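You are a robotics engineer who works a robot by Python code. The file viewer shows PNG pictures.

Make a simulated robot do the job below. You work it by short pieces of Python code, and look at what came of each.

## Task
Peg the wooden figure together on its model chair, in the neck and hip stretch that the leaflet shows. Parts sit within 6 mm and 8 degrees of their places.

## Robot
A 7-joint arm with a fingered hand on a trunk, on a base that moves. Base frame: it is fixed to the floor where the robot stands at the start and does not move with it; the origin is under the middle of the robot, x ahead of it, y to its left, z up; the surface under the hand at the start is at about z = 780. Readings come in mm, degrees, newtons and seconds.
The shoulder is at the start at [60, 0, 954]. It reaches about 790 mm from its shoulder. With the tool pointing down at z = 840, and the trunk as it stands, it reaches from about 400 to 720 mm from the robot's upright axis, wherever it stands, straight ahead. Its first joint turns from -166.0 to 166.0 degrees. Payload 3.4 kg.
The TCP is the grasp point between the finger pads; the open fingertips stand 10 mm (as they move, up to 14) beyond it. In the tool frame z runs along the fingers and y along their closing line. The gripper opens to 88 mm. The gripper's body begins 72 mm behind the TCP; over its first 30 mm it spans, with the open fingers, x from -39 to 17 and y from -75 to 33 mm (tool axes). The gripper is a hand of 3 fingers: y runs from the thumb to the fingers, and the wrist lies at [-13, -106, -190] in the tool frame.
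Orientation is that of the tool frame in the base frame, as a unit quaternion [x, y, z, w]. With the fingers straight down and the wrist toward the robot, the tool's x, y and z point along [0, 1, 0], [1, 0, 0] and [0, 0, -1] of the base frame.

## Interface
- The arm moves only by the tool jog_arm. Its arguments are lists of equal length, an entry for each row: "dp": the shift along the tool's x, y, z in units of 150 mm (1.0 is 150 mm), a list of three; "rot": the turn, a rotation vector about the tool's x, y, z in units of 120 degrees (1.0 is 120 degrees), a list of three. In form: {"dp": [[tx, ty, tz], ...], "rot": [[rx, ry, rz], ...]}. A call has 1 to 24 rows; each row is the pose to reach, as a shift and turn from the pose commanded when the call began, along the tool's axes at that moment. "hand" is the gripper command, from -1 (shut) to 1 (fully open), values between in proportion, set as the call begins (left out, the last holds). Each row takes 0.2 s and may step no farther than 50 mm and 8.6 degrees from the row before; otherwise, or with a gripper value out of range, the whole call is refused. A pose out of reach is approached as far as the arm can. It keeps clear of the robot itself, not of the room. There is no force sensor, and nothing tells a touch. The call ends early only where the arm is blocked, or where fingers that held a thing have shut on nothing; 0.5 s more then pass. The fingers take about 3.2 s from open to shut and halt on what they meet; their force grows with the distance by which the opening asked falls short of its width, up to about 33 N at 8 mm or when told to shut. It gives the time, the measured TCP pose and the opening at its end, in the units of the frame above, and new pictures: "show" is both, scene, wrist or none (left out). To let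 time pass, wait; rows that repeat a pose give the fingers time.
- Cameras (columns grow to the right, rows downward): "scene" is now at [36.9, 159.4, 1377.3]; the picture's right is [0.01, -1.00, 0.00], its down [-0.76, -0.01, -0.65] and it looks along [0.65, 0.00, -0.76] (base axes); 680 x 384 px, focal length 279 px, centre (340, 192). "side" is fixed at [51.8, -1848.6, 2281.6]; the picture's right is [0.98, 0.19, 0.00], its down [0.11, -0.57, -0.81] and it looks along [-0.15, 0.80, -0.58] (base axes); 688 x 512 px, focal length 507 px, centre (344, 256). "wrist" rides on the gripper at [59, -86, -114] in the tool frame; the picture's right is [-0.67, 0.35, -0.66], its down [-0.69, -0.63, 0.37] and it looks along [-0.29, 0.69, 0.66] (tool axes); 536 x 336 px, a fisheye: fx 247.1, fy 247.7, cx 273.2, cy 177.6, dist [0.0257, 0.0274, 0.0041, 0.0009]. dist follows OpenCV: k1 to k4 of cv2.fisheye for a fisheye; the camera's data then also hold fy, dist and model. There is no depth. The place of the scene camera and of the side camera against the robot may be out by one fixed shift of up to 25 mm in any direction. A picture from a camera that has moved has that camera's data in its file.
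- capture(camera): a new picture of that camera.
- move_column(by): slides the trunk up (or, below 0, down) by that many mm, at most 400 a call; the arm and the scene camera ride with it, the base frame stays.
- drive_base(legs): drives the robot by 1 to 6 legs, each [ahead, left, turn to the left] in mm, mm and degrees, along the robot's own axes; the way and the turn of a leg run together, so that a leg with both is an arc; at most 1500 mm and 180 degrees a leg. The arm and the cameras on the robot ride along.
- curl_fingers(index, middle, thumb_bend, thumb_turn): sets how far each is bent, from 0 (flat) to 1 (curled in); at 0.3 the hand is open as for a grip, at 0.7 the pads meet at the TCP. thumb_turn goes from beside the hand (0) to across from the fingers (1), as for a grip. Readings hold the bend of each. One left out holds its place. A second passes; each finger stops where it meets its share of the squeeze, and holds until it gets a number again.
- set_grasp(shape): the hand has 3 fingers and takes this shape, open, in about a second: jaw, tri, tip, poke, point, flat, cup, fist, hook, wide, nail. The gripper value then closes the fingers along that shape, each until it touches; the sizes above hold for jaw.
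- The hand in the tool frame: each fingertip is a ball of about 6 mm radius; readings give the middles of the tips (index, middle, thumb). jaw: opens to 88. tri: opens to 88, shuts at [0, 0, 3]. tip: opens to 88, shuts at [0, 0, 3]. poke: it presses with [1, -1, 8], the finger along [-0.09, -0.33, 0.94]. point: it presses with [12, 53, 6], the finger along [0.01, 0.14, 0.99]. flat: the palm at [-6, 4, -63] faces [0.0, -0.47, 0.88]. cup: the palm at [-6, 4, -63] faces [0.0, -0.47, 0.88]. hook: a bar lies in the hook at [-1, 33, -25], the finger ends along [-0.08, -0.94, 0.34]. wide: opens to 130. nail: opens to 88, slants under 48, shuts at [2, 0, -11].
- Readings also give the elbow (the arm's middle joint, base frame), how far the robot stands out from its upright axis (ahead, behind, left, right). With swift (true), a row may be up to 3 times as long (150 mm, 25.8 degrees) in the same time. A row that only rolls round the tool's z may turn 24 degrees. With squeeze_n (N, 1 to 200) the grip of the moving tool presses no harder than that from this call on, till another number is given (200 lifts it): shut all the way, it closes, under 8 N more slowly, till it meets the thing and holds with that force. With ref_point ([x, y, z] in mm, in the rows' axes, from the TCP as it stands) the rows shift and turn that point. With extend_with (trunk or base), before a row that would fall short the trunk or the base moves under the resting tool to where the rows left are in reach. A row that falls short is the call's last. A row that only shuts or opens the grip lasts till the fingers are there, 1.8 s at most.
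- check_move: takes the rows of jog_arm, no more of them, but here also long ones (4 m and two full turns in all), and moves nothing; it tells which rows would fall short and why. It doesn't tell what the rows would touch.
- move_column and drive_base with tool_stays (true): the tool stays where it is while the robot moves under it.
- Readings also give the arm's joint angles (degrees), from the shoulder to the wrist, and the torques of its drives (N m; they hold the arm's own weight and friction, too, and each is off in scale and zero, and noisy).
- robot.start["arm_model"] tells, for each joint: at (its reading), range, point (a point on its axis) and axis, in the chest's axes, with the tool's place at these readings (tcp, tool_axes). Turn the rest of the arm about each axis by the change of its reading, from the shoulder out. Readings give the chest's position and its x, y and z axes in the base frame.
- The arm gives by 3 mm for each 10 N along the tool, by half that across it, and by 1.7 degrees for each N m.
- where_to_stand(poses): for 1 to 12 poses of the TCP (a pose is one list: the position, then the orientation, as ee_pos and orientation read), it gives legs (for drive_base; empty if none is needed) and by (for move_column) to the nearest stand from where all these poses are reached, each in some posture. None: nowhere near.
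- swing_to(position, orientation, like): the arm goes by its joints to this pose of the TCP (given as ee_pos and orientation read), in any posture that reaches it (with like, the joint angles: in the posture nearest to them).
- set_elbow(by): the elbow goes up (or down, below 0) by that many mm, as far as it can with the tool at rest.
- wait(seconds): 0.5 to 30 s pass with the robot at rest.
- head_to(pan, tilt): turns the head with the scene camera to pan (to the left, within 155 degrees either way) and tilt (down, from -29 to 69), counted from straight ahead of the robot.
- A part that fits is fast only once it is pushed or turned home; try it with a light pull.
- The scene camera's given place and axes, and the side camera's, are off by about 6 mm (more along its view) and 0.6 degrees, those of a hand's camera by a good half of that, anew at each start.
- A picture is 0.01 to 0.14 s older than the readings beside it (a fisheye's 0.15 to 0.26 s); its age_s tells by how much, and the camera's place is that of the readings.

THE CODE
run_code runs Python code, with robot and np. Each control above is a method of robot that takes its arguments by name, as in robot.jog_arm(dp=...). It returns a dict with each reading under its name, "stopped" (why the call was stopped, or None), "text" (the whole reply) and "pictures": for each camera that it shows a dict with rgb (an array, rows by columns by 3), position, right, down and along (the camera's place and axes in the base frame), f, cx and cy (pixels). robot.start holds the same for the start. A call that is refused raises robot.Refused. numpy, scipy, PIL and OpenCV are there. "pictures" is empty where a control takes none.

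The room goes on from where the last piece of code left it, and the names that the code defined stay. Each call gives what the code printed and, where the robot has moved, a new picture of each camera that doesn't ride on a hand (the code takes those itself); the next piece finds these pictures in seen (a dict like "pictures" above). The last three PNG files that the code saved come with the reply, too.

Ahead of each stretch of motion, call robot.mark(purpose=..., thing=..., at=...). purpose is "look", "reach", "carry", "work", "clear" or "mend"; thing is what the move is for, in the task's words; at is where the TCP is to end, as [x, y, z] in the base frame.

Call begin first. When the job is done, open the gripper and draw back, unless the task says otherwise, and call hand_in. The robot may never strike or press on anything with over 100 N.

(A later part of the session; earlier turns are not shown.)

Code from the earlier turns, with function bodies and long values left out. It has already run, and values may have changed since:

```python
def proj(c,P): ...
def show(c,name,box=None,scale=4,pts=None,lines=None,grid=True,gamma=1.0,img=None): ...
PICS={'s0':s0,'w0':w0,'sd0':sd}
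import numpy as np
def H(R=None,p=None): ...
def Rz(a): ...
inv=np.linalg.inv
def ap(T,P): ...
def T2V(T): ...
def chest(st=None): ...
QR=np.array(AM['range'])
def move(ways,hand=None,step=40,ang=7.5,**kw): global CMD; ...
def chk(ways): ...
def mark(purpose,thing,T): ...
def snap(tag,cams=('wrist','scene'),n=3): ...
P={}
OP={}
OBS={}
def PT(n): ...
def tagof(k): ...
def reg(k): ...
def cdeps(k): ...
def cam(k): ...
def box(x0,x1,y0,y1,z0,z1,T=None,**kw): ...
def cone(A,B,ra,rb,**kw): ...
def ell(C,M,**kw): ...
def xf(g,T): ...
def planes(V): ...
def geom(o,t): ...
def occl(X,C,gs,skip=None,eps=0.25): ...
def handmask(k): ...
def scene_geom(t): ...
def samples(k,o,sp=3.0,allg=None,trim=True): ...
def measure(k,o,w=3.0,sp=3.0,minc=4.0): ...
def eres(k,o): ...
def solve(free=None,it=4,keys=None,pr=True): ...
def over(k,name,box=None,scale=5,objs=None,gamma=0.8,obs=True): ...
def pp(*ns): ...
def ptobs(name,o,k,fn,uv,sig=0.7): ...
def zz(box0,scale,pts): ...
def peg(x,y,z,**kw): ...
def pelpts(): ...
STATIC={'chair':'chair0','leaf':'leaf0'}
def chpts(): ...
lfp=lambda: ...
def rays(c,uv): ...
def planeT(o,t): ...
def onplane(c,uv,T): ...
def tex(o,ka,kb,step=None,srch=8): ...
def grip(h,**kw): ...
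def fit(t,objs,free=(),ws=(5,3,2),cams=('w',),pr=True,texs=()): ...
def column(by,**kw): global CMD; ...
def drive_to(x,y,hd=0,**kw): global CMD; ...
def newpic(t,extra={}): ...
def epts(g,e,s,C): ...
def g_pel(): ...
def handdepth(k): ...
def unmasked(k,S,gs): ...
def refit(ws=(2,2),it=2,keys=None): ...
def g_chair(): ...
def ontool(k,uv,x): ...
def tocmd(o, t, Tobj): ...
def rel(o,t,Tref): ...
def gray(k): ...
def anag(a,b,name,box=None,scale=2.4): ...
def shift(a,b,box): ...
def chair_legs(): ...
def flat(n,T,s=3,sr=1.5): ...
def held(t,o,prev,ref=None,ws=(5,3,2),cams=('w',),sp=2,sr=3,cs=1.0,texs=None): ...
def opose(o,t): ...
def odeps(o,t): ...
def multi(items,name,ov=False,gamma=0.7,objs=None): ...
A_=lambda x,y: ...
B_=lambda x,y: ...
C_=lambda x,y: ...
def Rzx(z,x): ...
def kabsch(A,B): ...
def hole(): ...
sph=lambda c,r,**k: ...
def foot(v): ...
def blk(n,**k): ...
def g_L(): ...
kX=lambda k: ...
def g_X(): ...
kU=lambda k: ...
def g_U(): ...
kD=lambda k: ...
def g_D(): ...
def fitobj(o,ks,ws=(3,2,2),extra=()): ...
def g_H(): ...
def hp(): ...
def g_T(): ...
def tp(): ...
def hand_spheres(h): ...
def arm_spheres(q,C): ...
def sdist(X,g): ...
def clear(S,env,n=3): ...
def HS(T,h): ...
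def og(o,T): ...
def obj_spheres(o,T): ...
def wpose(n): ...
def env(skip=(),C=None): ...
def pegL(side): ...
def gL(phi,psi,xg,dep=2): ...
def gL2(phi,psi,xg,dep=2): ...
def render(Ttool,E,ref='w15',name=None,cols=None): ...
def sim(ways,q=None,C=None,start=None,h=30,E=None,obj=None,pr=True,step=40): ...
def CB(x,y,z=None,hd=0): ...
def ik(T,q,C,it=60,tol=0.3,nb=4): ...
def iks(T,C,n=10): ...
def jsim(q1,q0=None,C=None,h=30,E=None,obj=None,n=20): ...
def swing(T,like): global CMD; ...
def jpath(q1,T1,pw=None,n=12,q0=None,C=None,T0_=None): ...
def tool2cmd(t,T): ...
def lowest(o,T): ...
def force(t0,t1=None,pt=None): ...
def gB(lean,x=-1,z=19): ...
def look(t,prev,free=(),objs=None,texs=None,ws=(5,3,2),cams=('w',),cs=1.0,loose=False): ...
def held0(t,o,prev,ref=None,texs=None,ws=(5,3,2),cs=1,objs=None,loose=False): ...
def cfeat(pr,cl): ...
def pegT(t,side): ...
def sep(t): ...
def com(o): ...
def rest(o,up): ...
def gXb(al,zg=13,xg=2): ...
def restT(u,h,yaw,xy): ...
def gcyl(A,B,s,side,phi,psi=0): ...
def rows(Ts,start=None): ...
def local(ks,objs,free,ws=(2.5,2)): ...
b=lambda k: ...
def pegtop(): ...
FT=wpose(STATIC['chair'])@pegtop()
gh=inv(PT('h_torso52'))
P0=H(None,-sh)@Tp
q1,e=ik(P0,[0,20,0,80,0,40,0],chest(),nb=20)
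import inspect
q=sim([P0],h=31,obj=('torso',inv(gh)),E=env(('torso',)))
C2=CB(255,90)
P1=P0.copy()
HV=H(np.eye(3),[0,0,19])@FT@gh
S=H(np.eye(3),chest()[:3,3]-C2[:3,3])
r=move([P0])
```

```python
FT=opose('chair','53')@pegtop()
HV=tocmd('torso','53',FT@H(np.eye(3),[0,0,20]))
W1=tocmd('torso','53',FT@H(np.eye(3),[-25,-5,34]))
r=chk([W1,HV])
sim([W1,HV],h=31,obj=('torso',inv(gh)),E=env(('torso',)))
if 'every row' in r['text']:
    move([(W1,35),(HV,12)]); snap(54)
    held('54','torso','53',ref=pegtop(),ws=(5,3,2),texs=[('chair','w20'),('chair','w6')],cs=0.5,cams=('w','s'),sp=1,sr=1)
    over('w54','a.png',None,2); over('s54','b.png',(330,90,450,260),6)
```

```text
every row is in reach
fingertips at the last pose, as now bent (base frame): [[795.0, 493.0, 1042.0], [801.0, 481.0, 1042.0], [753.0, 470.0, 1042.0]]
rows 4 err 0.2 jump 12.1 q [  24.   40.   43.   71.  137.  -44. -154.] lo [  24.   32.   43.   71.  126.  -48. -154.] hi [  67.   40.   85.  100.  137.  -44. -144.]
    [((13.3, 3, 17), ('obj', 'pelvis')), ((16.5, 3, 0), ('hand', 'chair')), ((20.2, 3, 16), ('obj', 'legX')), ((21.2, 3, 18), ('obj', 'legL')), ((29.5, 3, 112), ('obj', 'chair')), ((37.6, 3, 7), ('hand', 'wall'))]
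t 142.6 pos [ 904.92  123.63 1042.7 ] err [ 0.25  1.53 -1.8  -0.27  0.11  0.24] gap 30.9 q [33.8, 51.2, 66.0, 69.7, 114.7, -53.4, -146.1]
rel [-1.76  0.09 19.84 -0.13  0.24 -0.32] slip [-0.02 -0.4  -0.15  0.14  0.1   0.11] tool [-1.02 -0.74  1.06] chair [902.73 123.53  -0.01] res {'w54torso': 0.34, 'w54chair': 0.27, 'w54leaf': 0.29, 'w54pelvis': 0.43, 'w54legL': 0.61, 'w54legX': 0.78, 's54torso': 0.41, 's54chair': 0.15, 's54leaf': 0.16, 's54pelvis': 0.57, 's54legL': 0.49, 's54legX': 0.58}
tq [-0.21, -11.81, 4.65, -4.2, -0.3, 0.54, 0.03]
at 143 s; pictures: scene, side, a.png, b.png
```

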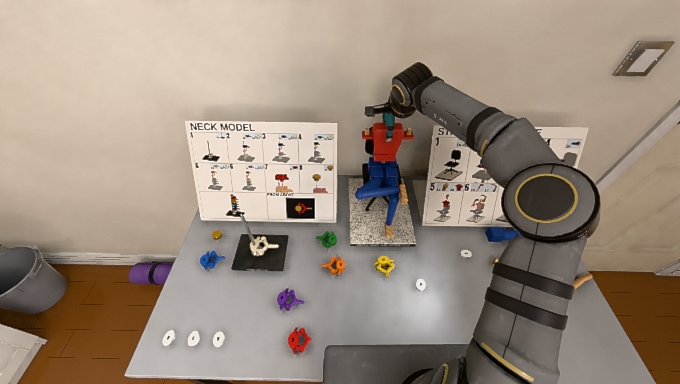

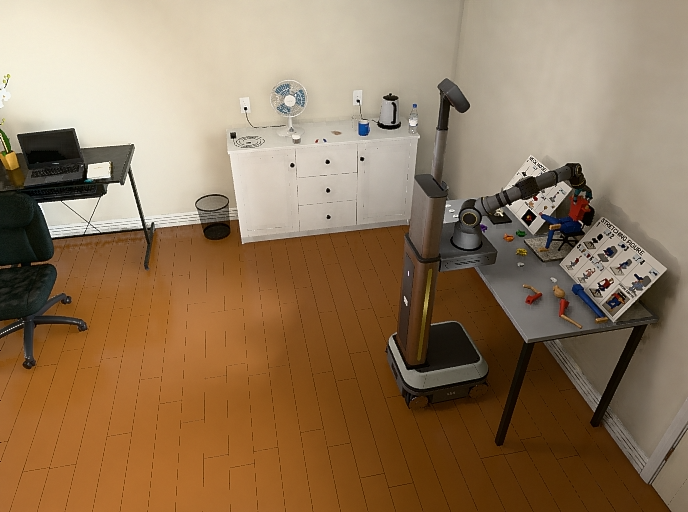

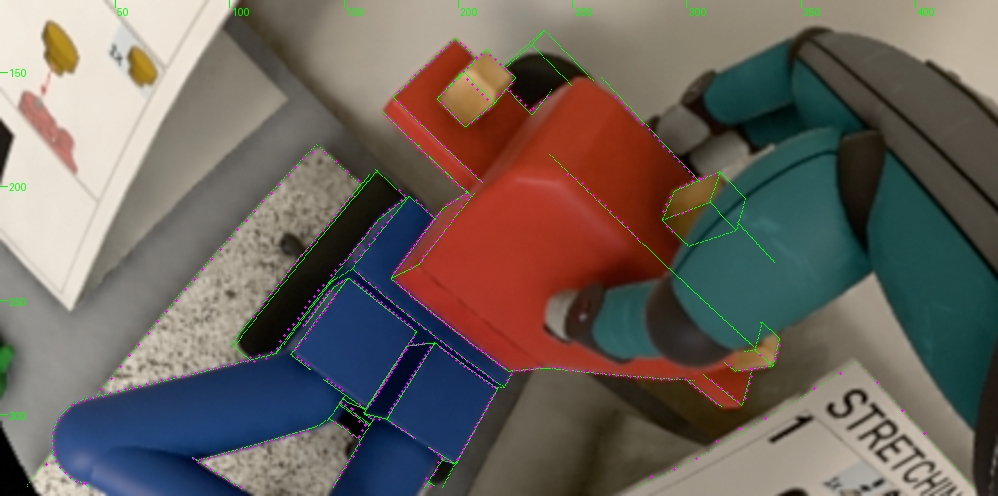

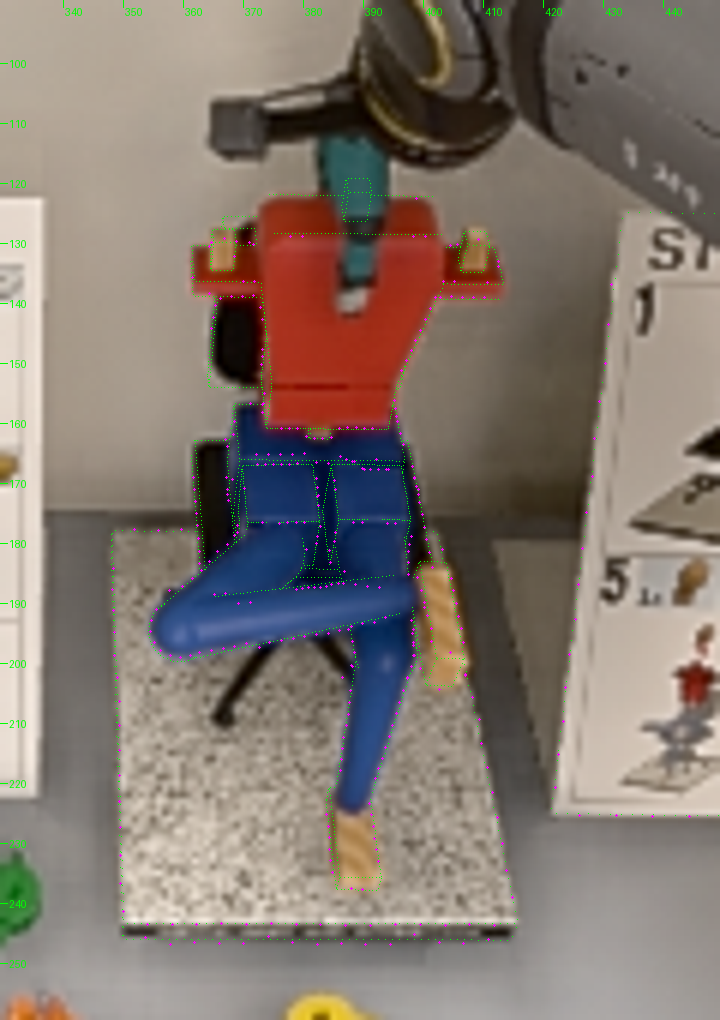

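```python
FT=opose('chair','54')@pegtop()
move([(tocmd('torso','54',FT@H(np.eye(3),[0,0,16.8])),5)]); snap(55)
held('55','torso','54',ref=pegtop(),ws=(3,2),cs=0.5,cams=('w','s'),sp=0.5,sr=0.5)
print(force('54'))
```

```text
t 143.4 pos [ 905.68  122.63 1041.5 ] err [-0.37  0.81  0.05 -0.31  0.42 -0.24] gap 30.9 q [33.6, 51.5, 65.7, 69.5, 114.5, -53.1, -146.1]
rel [ 1.53 -0.35 16.57 -0.08  0.38 -0.18] slip [-0.05 -0.26  0.09  0.24 -0.01  0.07] tool [ 0.62  0.01 -0.28] chair [902.16 123.34  -0.22] res {'w55torso': 0.31, 'w55chair': 0.29, 'w55leaf': 1.29, 'w55pelvis': 0.43, 'w55legL': 0.67, 'w55legX': 0.96, 's55torso': 0.39, 's55chair': 0.14, 's55leaf': 0.15, 's55pelvis': 0.8, 's55legL': 0.46, 's55legX': 0.55}
tq [0.07, -11.48, 4.24, -3.3, -0.23, 0.44, 0.03]
[ 0.02 -0.17  1.77]
at 143 s; pictures: scene, side
```

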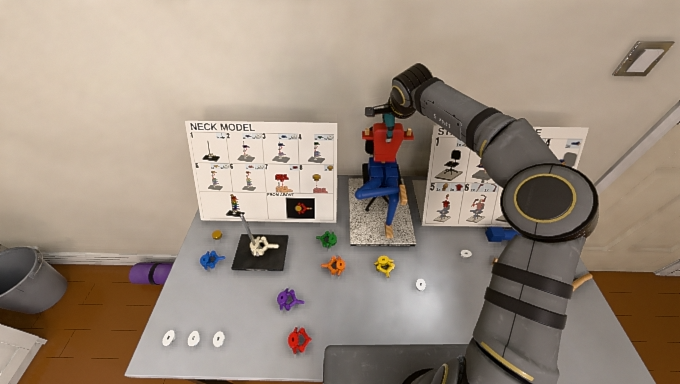

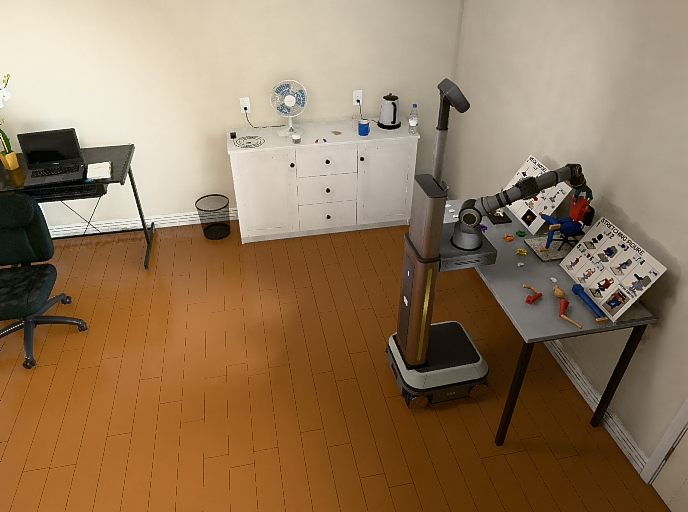

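```python
over('w54','a.png',(120,180,260,320),7); over('w55','b.png',(120,180,260,320),7)
```

```text
at 143 s; pictures: a.png, b.png
```

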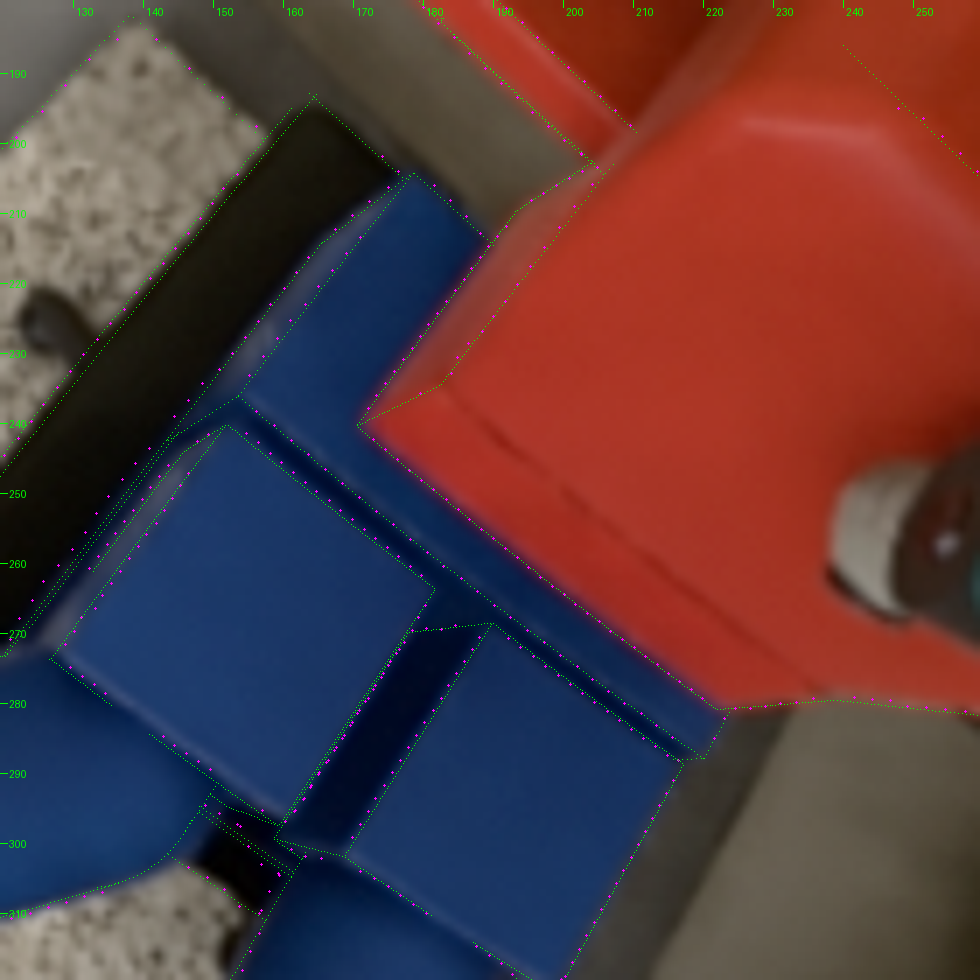

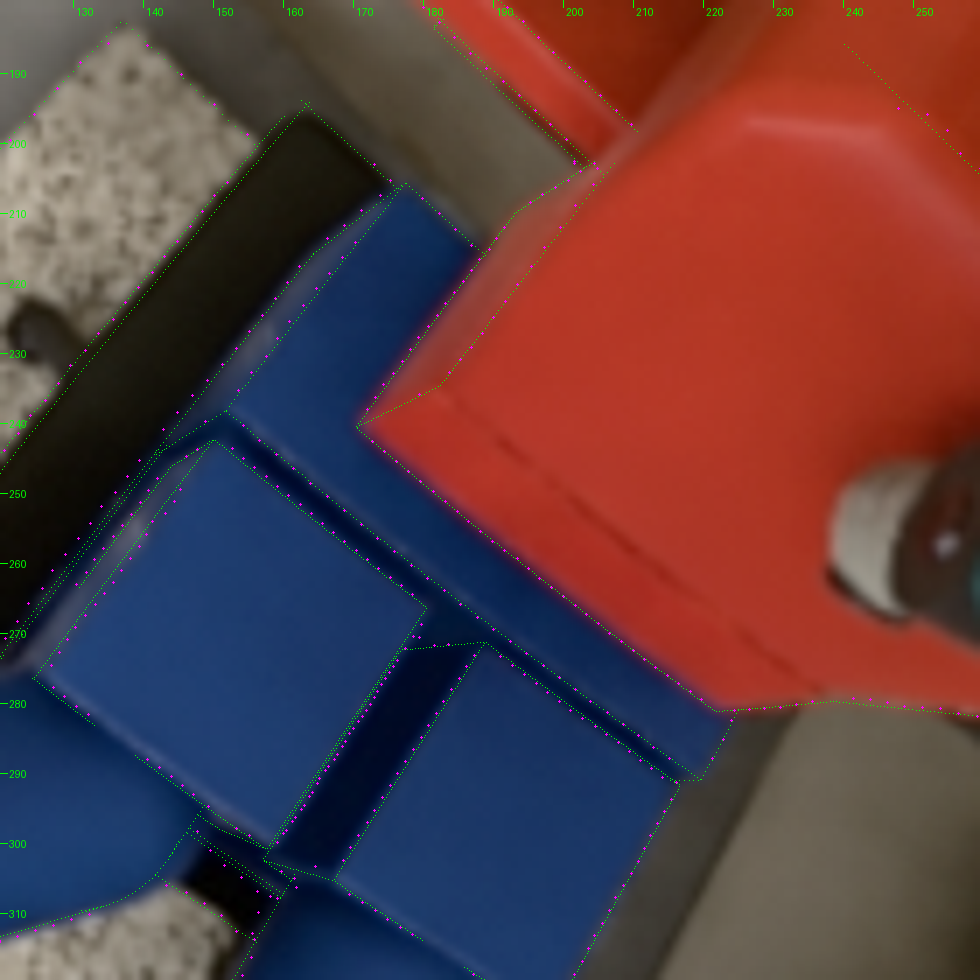

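```python
for t in ('53','54','55'):
    OP[('torso',t)]='h_torso53'; OP[('chair',t)]='chair53'
STATIC['chair']='chair53'
for rep in range(2):
    for t in ('53','54','55'):
        fit(t,['torso']+list(STATIC),[],ws=(3,2),cams=('w','s'),texs=[('chair','w20'),('chair','w6')],pr=False)
    ks=[c+t for t in ('53','54','55') for c in 'ws']
    solve(['h_torso53','chair53']+['tool'+t for t in ('53','54','55')]+['cs'+t for t in ('53','54','55')],it=3,keys=ks,pr=False)
    for t in ('53','54','55'): print(t,rel('torso',t,opose('chair',t)@pegtop()),P['tool'+t])
    print(T2V(opose('chair','55')),P['h_torso53'])
print({k+oo:round(float(np.median(np.abs(eres(k,oo)))),2) for k,oo in OBS if tagof(k) in ('54','55')})
```

```text
53 [-107.91  -25.7    55.47    0.31    0.51   -0.06] [-0.77  0.29 -0.22 -0.09  0.05  0.04]
54 [-1.7   0.16 19.77 -0.2   0.3  -0.26] [-1.23 -0.72  1.15 -0.14  0.11 -0.22]
55 [ 1.84 -0.36 16.49 -0.08  0.18 -0.12] [ 0.94  0.1  -0.33 -0.09 -0.08  0.01]
[902.47 123.46 901.54   0.04   0.    -0.14] [ 0.52 -1.   -0.35  0.41  0.32 -0.23]
53 [-107.93  -25.69   55.47    0.3     0.52   -0.06] [-0.76  0.29 -0.22 -0.09  0.05  0.04]
54 [-1.71  0.14 19.77 -0.2   0.31 -0.25] [-1.22 -0.75  1.15 -0.14  0.11 -0.21]
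55 [ 1.83 -0.36 16.52 -0.09  0.19 -0.12] [ 0.94  0.08 -0.32 -0.09 -0.08  0.02]
[902.47 123.45 901.54   0.05   0.    -0.14] [ 0.52 -1.01 -0.35  0.42  0.33 -0.23]
{'w54torso': 0.35, 'w54chair': 0.27, 'w54leaf': 0.57, 'w54pelvis': 0.54, 'w54legL': 0.54, 'w54legX': 0.84, 's54torso': 0.45, 's54chair': 0.15, 's54leaf': 0.16, 's54pelvis': 0.62, 's54legL': 0.49, 's54legX': 0.55, 'w55torso': 0.51, 'w55chair': 0.27, 'w55leaf': 0.51, 'w55pelvis': 0.42, 'w55legL': 0.7, 'w55legX': 1.0, 's55torso': 0.36, 's55chair': 0.13, 's55leaf': 0.16, 's55pelvis': 0.79, 's55legL': 0.47, 's55legX': 0.59}
at 143 s; pictures: none, as the robot has not moved
```

```python
FT=opose('chair','55')@pegtop()
move([(tocmd('torso','55',FT@H(np.eye(3),[0.1,0,15.7])),5),(tocmd('torso','55',FT@H(np.eye(3),[0,0,9])),3)]); snap(56)
held('56','torso','55',ref=pegtop(),ws=(4,3,2),cs=0.5,cams=('w','s'),sp=1,sr=1,texs=[('chair','w20'),('chair','w6')])
print(force('55')); over('w56','a.png',(100,120,360,330),4)
```

```text
t 144.4 pos [ 904.42  123.74 1039.9 ] err [ 0.51  1.63  5.94  0.23 -0.36  0.16] gap 31.0 q [35.0, 51.2, 66.1, 71.5, 114.3, -51.3, -145.5]
rel [ 1.44 -0.18 16.51 -0.35 -1.23 -0.05] slip [-1.41  0.63 -0.95 -0.58 -0.79  0.47] tool [ 0.23  0.17 -0.33] chair [902.25 123.32  -0.26] res {'w56torso': 0.35, 'w56chair': 0.21, 'w56leaf': 1.32, 'w56pelvis': 0.5, 'w56legL': 0.64, 'w56legX': 0.95, 's56torso': 0.49, 's56chair': 0.14, 's56leaf': 0.15, 's56pelvis': 0.72, 's56legL': 0.51, 's56legX': 0.53}
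tq [0.16, -6.58, 1.24, 0.07, 0.36, -0.67, -0.02]
[ 1.13 -0.37 10.55]
at 144 s; pictures: scene, side, a.png
```

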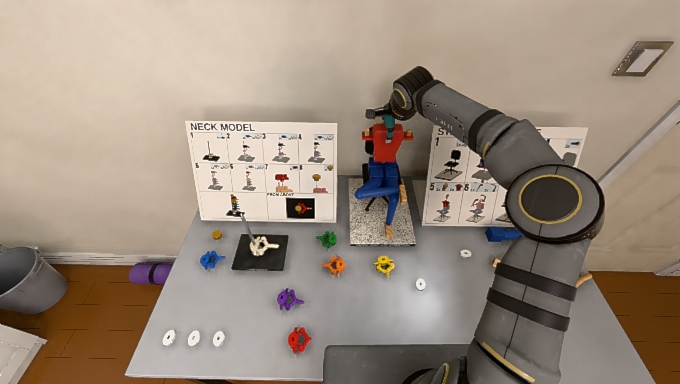

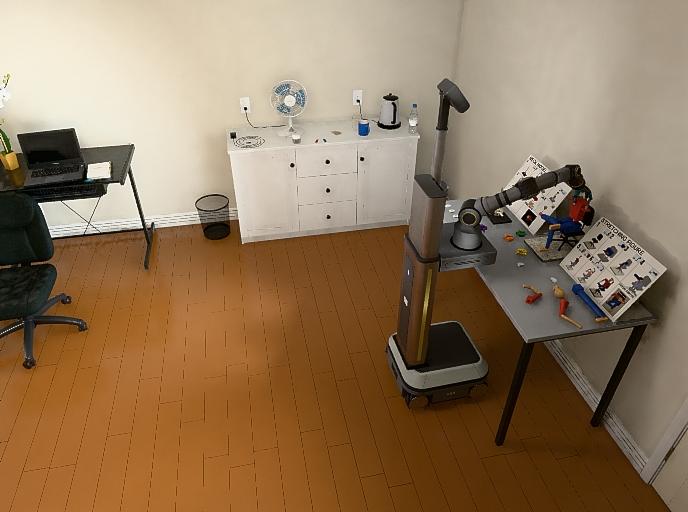

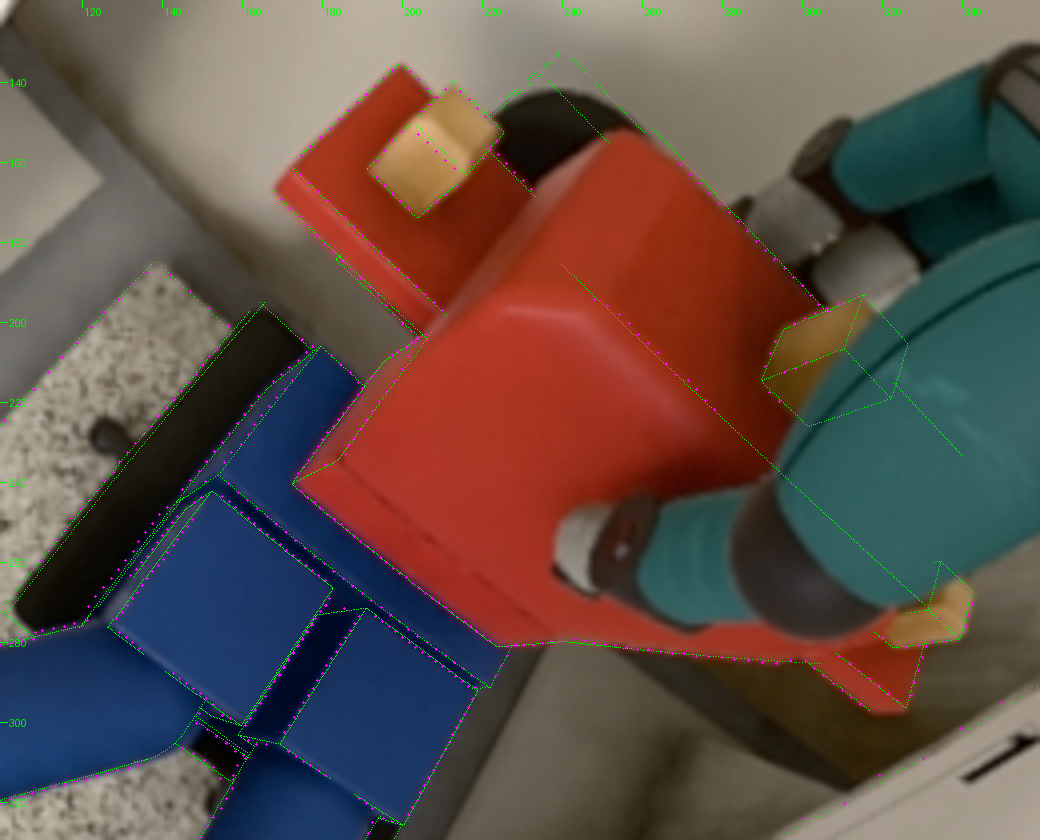

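```python
move([(tocmd('torso','55',FT@H(np.eye(3),[0.2,0,19.5])),6)]); snap(57)
held('57','torso','56',ref=pegtop(),ws=(4,3,2),cs=0.3,cams=('w','s'),sp=1,sr=1,texs=[('chair','w20'),('chair','w6')])
print(force('54'))
```

```text
t 145.6 pos [ 905.38  123.2  1044.5 ] err [ 1.21  1.12  0.05 -0.02  0.02  0.06] gap 30.6 q [34.8, 51.2, 66.5, 70.5, 114.8, -52.4, -146.3]
rel [ 1.2  -0.21 18.73 -0.1  -0.56  0.06] slip [ 0.73 -0.61  0.86  0.34  0.46 -0.08] tool [-0.22 -0.06 -1.2 ] chair [902.34 123.32  -0.28] res {'w57torso': 0.34, 'w57chair': 0.28, 'w57leaf': 0.63, 'w57pelvis': 0.57, 'w57legL': 0.43, 'w57legX': 0.9, 's57torso': 0.41, 's57chair': 0.15, 's57leaf': 0.16, 's57pelvis': 0.63, 's57legL': 0.43, 's57legX': 0.55}
tq [0.21, -12.19, 5.06, -4.11, -0.21, 0.5, 0.01]
[ 1.12 -0.06 -0.93]
at 146 s; pictures: scene, side
```

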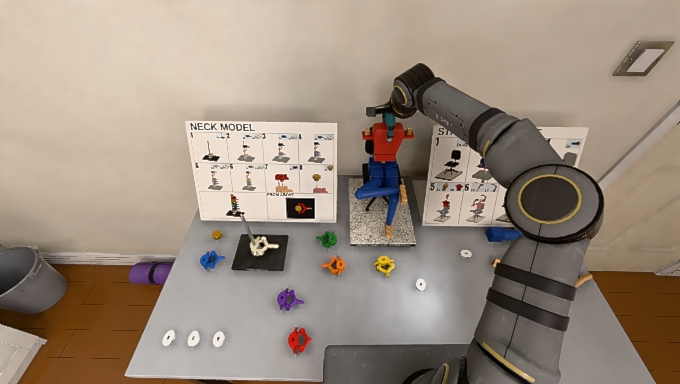

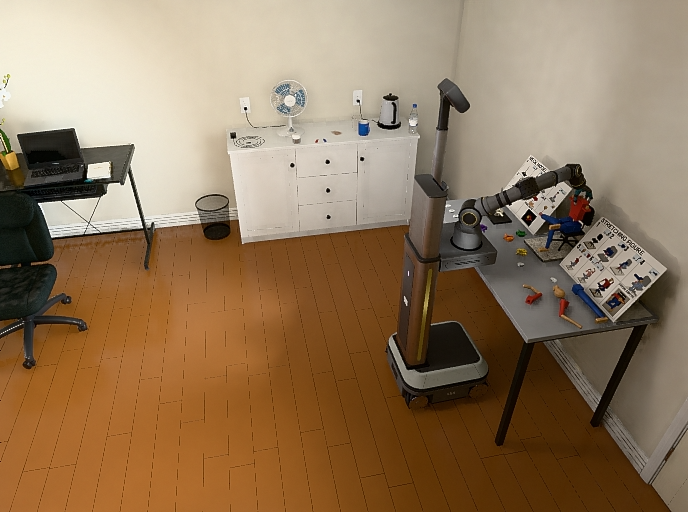

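```python
FT=opose('chair','57')@pegtop()
move([(tocmd('torso','57',FT@H(np.eye(3),[-0.5,0.1,18.7])),5),(tocmd('torso','57',FT@H(np.eye(3),[-0.5,0.1,17.5])),5),(tocmd('torso','57',FT@H(np.eye(3),[-0.5,0.1,13])),2.3)]); snap(58)
held('58','torso','57',ref=pegtop(),ws=(4,3,2),cs=0.3,cams=('w','s'),sp=1,sr=1,texs=[('chair','w20'),('chair','w6')])
print(force('54'))
```

```text
t 146.9 pos [ 903.74  123.93 1037.7 ] err [ 0.49  1.67 -1.01 -0.03 -0.06  0.12] gap 30.6 q [34.7, 51.5, 66.2, 70.9, 114.6, -52.2, -146.0]
rel [-0.64  0.71 13.64  0.48  0.18  2.44] slip [ 0.66 -0.26 -0.07  0.27  0.49 -2.28] tool [ 0.11 -0.54 -0.18] chair [902.21 123.34  -0.4 ] res {'w58torso': 0.38, 'w58chair': 0.21, 'w58leaf': 1.09, 'w58pelvis': 0.53, 'w58legL': 0.69, 'w58legX': 0.81, 's58torso': 0.41, 's58chair': 0.18, 's58leaf': 0.17, 's58pelvis': 0.61, 's58legL': 0.39, 's58legX': 0.65}
tq [-0.07, -11.56, 4.77, -3.83, -0.28, 0.51, 0.06]
[ 0.05 -0.18  0.52]
at 147 s; pictures: scene, side
```

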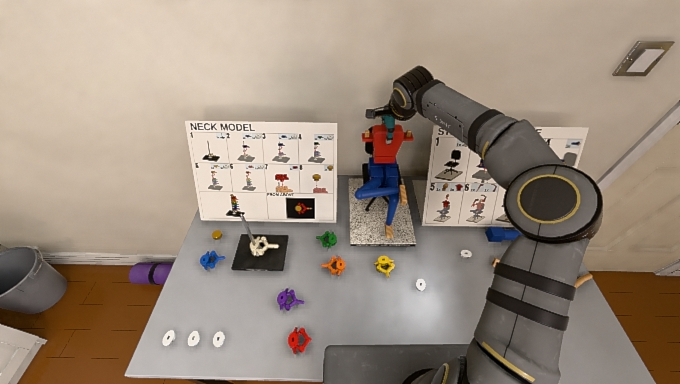

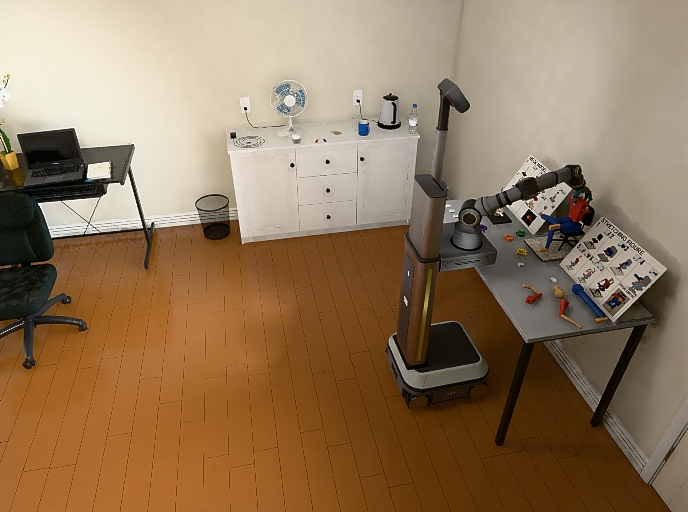

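```python
FT=opose('chair','58')@pegtop()
move([(tocmd('torso','58',FT@H(Rz(0.5),[-0.5,0.3,2])),4),(tocmd('torso','58',FT@H(Rz(0.5),[-0.5,0.3,-3])),2.5)]); snap(59)
held('59','torso','58',ref=pegtop(),ws=(4,3,2),cs=0.3,cams=('w','s'),sp=1,sr=1,texs=[('chair','w20'),('chair','w6')])
print(force('54')); over('w59','a.png',(100,120,360,330),4); over('s59','b.png',(330,90,450,260),6)
```

```text
t 148.4 pos [ 903.75  122.72 1025.7 ] err [ 0.72  0.21  3.63 -0.05  0.06 -0.01] gap 30.6 q [34.0, 51.1, 64.0, 73.0, 112.5, -50.9, -141.2]
rel [-0.64  1.07  0.44  0.19 -0.42 -1.33] slip [ 0.98  0.83 -0.65 -0.43  0.24  1.51] tool [-0.27 -0.   -1.44] chair [902.24 123.34  -0.3 ] res {'w59torso': 0.42, 'w59chair': 0.26, 'w59leaf': 0.26, 'w59pelvis': 0.71, 'w59legL': 0.69, 'w59legX': 0.92, 's59torso': 0.43, 's59chair': 0.15, 's59leaf': 0.12, 's59pelvis': 0.91, 's59legL': 0.4, 's59legX': 0.68}
tq [-1.05, -8.61, 3.48, -2.03, 0.34, -0.08, -0.02]
[ 1.74 -1.28  5.86]
at 148 s; pictures: scene, side, a.png, b.png
```

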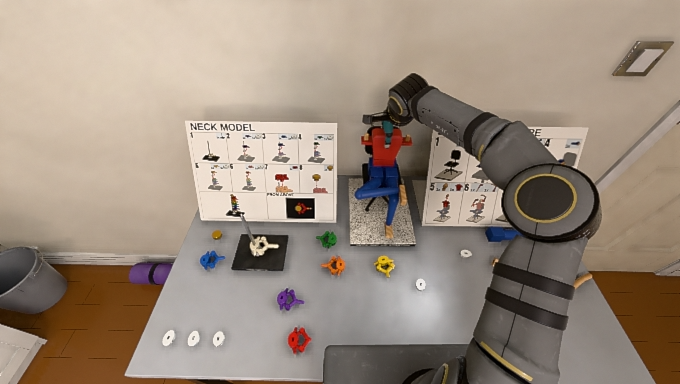

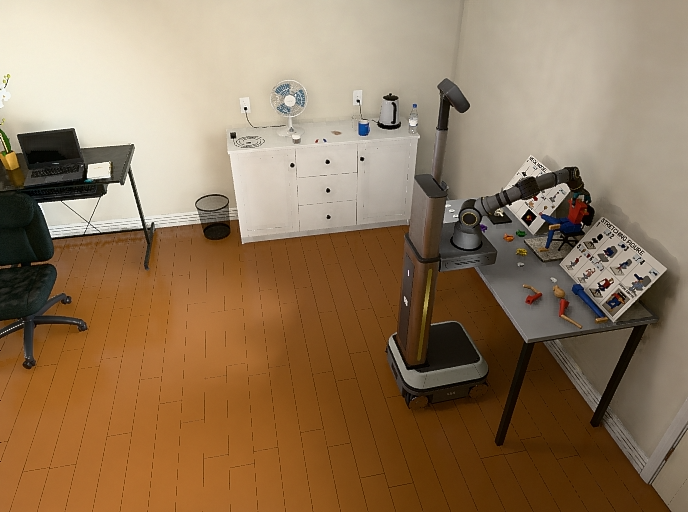

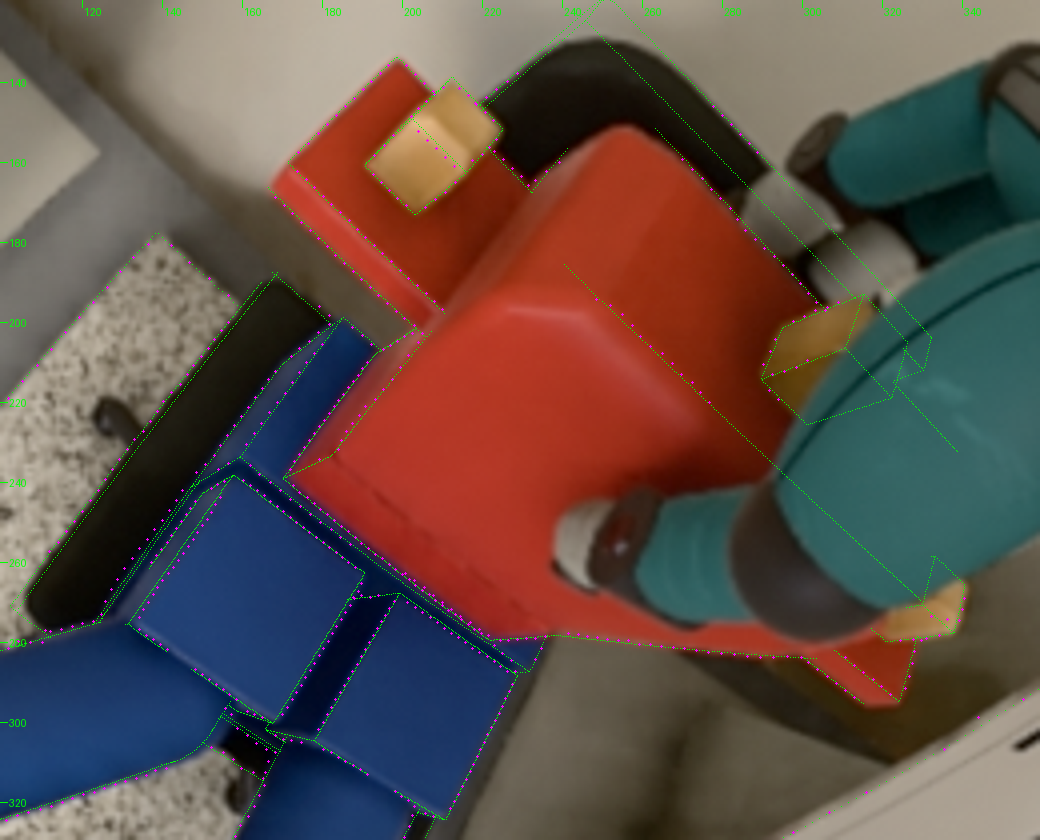

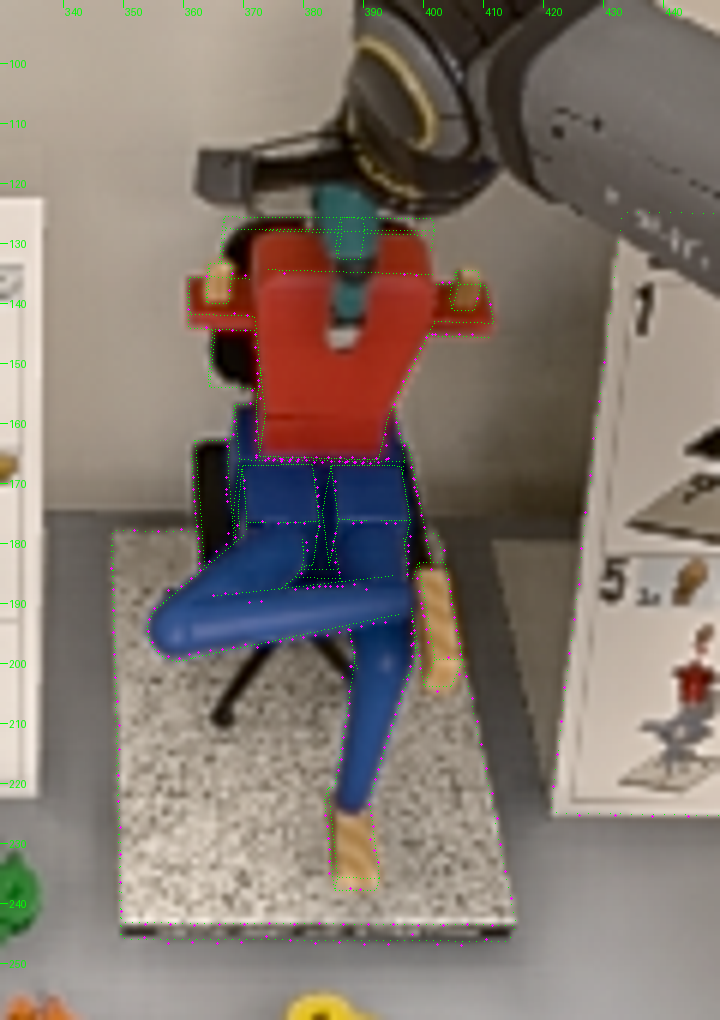

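```python
print(np.round(HS(np.eye(4),31),1)); print(np.round(HS(np.eye(4),23)[:3],1))
print(og('head',np.eye(4)))
print([(k,len(OBS[(k,o)][0]) if isinstance(OBS[(k,o)],(list,tuple)) else None) for k,o in OBS if o=='head'])
print(list(env().keys()))
print(np.round(PT('head0'),2)); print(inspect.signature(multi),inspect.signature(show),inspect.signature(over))
print([k for k in P if not k[-1].isdigit()])
```

```text
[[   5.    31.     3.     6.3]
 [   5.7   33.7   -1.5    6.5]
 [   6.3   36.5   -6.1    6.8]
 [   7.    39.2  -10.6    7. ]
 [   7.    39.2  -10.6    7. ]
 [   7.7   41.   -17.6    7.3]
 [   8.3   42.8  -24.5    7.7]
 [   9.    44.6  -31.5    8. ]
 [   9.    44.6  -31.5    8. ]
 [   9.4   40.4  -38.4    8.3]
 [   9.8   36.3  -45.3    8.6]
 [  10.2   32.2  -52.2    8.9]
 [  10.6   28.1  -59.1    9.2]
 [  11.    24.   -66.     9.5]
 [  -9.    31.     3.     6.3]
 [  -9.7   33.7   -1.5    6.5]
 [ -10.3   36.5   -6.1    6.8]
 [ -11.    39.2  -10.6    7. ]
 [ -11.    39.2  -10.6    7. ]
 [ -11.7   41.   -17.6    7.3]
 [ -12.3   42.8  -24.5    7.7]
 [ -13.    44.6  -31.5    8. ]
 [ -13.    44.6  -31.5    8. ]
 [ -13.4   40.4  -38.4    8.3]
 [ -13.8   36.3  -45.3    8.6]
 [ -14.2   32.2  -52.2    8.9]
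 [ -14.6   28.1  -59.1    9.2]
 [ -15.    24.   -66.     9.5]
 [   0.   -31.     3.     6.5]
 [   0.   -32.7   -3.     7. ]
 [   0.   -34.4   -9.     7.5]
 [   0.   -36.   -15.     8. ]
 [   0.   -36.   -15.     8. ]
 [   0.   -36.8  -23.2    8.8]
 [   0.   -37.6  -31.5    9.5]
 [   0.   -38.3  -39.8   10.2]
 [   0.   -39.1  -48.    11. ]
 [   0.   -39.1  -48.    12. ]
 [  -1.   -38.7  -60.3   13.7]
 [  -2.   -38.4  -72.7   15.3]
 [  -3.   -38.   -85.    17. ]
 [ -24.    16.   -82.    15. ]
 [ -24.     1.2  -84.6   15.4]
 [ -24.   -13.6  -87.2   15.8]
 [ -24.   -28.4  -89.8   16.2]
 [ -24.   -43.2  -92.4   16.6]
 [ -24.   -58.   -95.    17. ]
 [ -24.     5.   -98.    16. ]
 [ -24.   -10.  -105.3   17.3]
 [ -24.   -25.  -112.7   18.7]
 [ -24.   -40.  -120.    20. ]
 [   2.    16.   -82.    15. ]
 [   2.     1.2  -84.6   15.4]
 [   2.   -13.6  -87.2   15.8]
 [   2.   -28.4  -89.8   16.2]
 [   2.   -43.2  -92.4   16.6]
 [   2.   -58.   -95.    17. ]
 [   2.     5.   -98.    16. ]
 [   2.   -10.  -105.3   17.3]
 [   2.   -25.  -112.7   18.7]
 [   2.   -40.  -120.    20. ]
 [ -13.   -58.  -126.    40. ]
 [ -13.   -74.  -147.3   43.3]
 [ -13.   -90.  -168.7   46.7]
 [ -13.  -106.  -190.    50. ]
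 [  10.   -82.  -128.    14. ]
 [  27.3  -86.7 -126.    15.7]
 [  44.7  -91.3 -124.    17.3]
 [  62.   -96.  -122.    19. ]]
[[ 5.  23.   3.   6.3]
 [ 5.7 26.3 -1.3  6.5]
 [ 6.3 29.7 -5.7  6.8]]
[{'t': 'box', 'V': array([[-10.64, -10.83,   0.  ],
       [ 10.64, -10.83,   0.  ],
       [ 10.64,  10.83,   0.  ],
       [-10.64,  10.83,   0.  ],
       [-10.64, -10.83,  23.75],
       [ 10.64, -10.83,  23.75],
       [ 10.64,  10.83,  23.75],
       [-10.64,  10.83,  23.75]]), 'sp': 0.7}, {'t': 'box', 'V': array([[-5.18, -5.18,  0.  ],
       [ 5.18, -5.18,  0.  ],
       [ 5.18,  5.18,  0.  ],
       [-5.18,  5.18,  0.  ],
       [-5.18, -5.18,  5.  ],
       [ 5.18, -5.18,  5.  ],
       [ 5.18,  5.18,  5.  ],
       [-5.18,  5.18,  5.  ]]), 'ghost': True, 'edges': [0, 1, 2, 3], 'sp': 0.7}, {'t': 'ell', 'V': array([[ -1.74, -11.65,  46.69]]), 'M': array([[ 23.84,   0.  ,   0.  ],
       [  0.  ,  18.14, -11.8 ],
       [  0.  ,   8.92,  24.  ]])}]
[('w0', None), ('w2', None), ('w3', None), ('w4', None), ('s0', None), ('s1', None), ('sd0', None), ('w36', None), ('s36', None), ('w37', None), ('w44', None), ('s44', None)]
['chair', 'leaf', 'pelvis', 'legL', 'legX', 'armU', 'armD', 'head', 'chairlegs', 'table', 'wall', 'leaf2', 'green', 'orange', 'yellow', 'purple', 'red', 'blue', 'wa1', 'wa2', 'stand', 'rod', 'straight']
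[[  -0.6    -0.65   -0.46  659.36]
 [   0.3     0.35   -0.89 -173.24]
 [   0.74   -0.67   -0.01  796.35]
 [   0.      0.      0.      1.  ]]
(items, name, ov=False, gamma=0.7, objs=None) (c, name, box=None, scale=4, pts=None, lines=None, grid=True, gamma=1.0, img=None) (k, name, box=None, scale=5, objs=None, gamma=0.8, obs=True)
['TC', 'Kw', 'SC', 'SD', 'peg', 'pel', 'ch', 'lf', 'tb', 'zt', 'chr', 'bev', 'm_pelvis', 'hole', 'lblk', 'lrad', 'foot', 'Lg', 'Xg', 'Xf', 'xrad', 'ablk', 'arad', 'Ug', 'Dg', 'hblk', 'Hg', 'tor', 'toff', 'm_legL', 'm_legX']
at 148 s; pictures: none, as the robot has not moved
```

```python
from PIL import Image
import cv2
def crop(k,p,r,sz=420,gamma=0.8):
    c=cam(k); uv=proj(c,np.array([p]))[0]; d=np.linalg.norm(p-c['position']); R=r*c['f']/d
    M=np.array([[2*R/sz,0,uv[0]-R],[0,2*R/sz,uv[1]-R]])
    im=cv2.warpAffine(np.ascontiguousarray(PICS[k]['rgb']),M,(sz,sz),flags=cv2.INTER_CUBIC|cv2.WARP_INVERSE_MAP)
    im=(255*(im/255.)**gamma).astype(np.uint8); cv2.putText(im,k,(5,20),0,0.7,(0,255,0),2); return im
hc=ap(PT('head0'),np.array([0,-8,38.]))
ims=[crop(k,hc,55) for k in ('w0','w2','w3','w4','w36','w37','w44','s44','s53')]
Image.fromarray(np.vstack([np.hstack(ims[i:i+3]) for i in (0,3,6)])).save('a.png')
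```

```text
at 148 s; pictures: a.png
```

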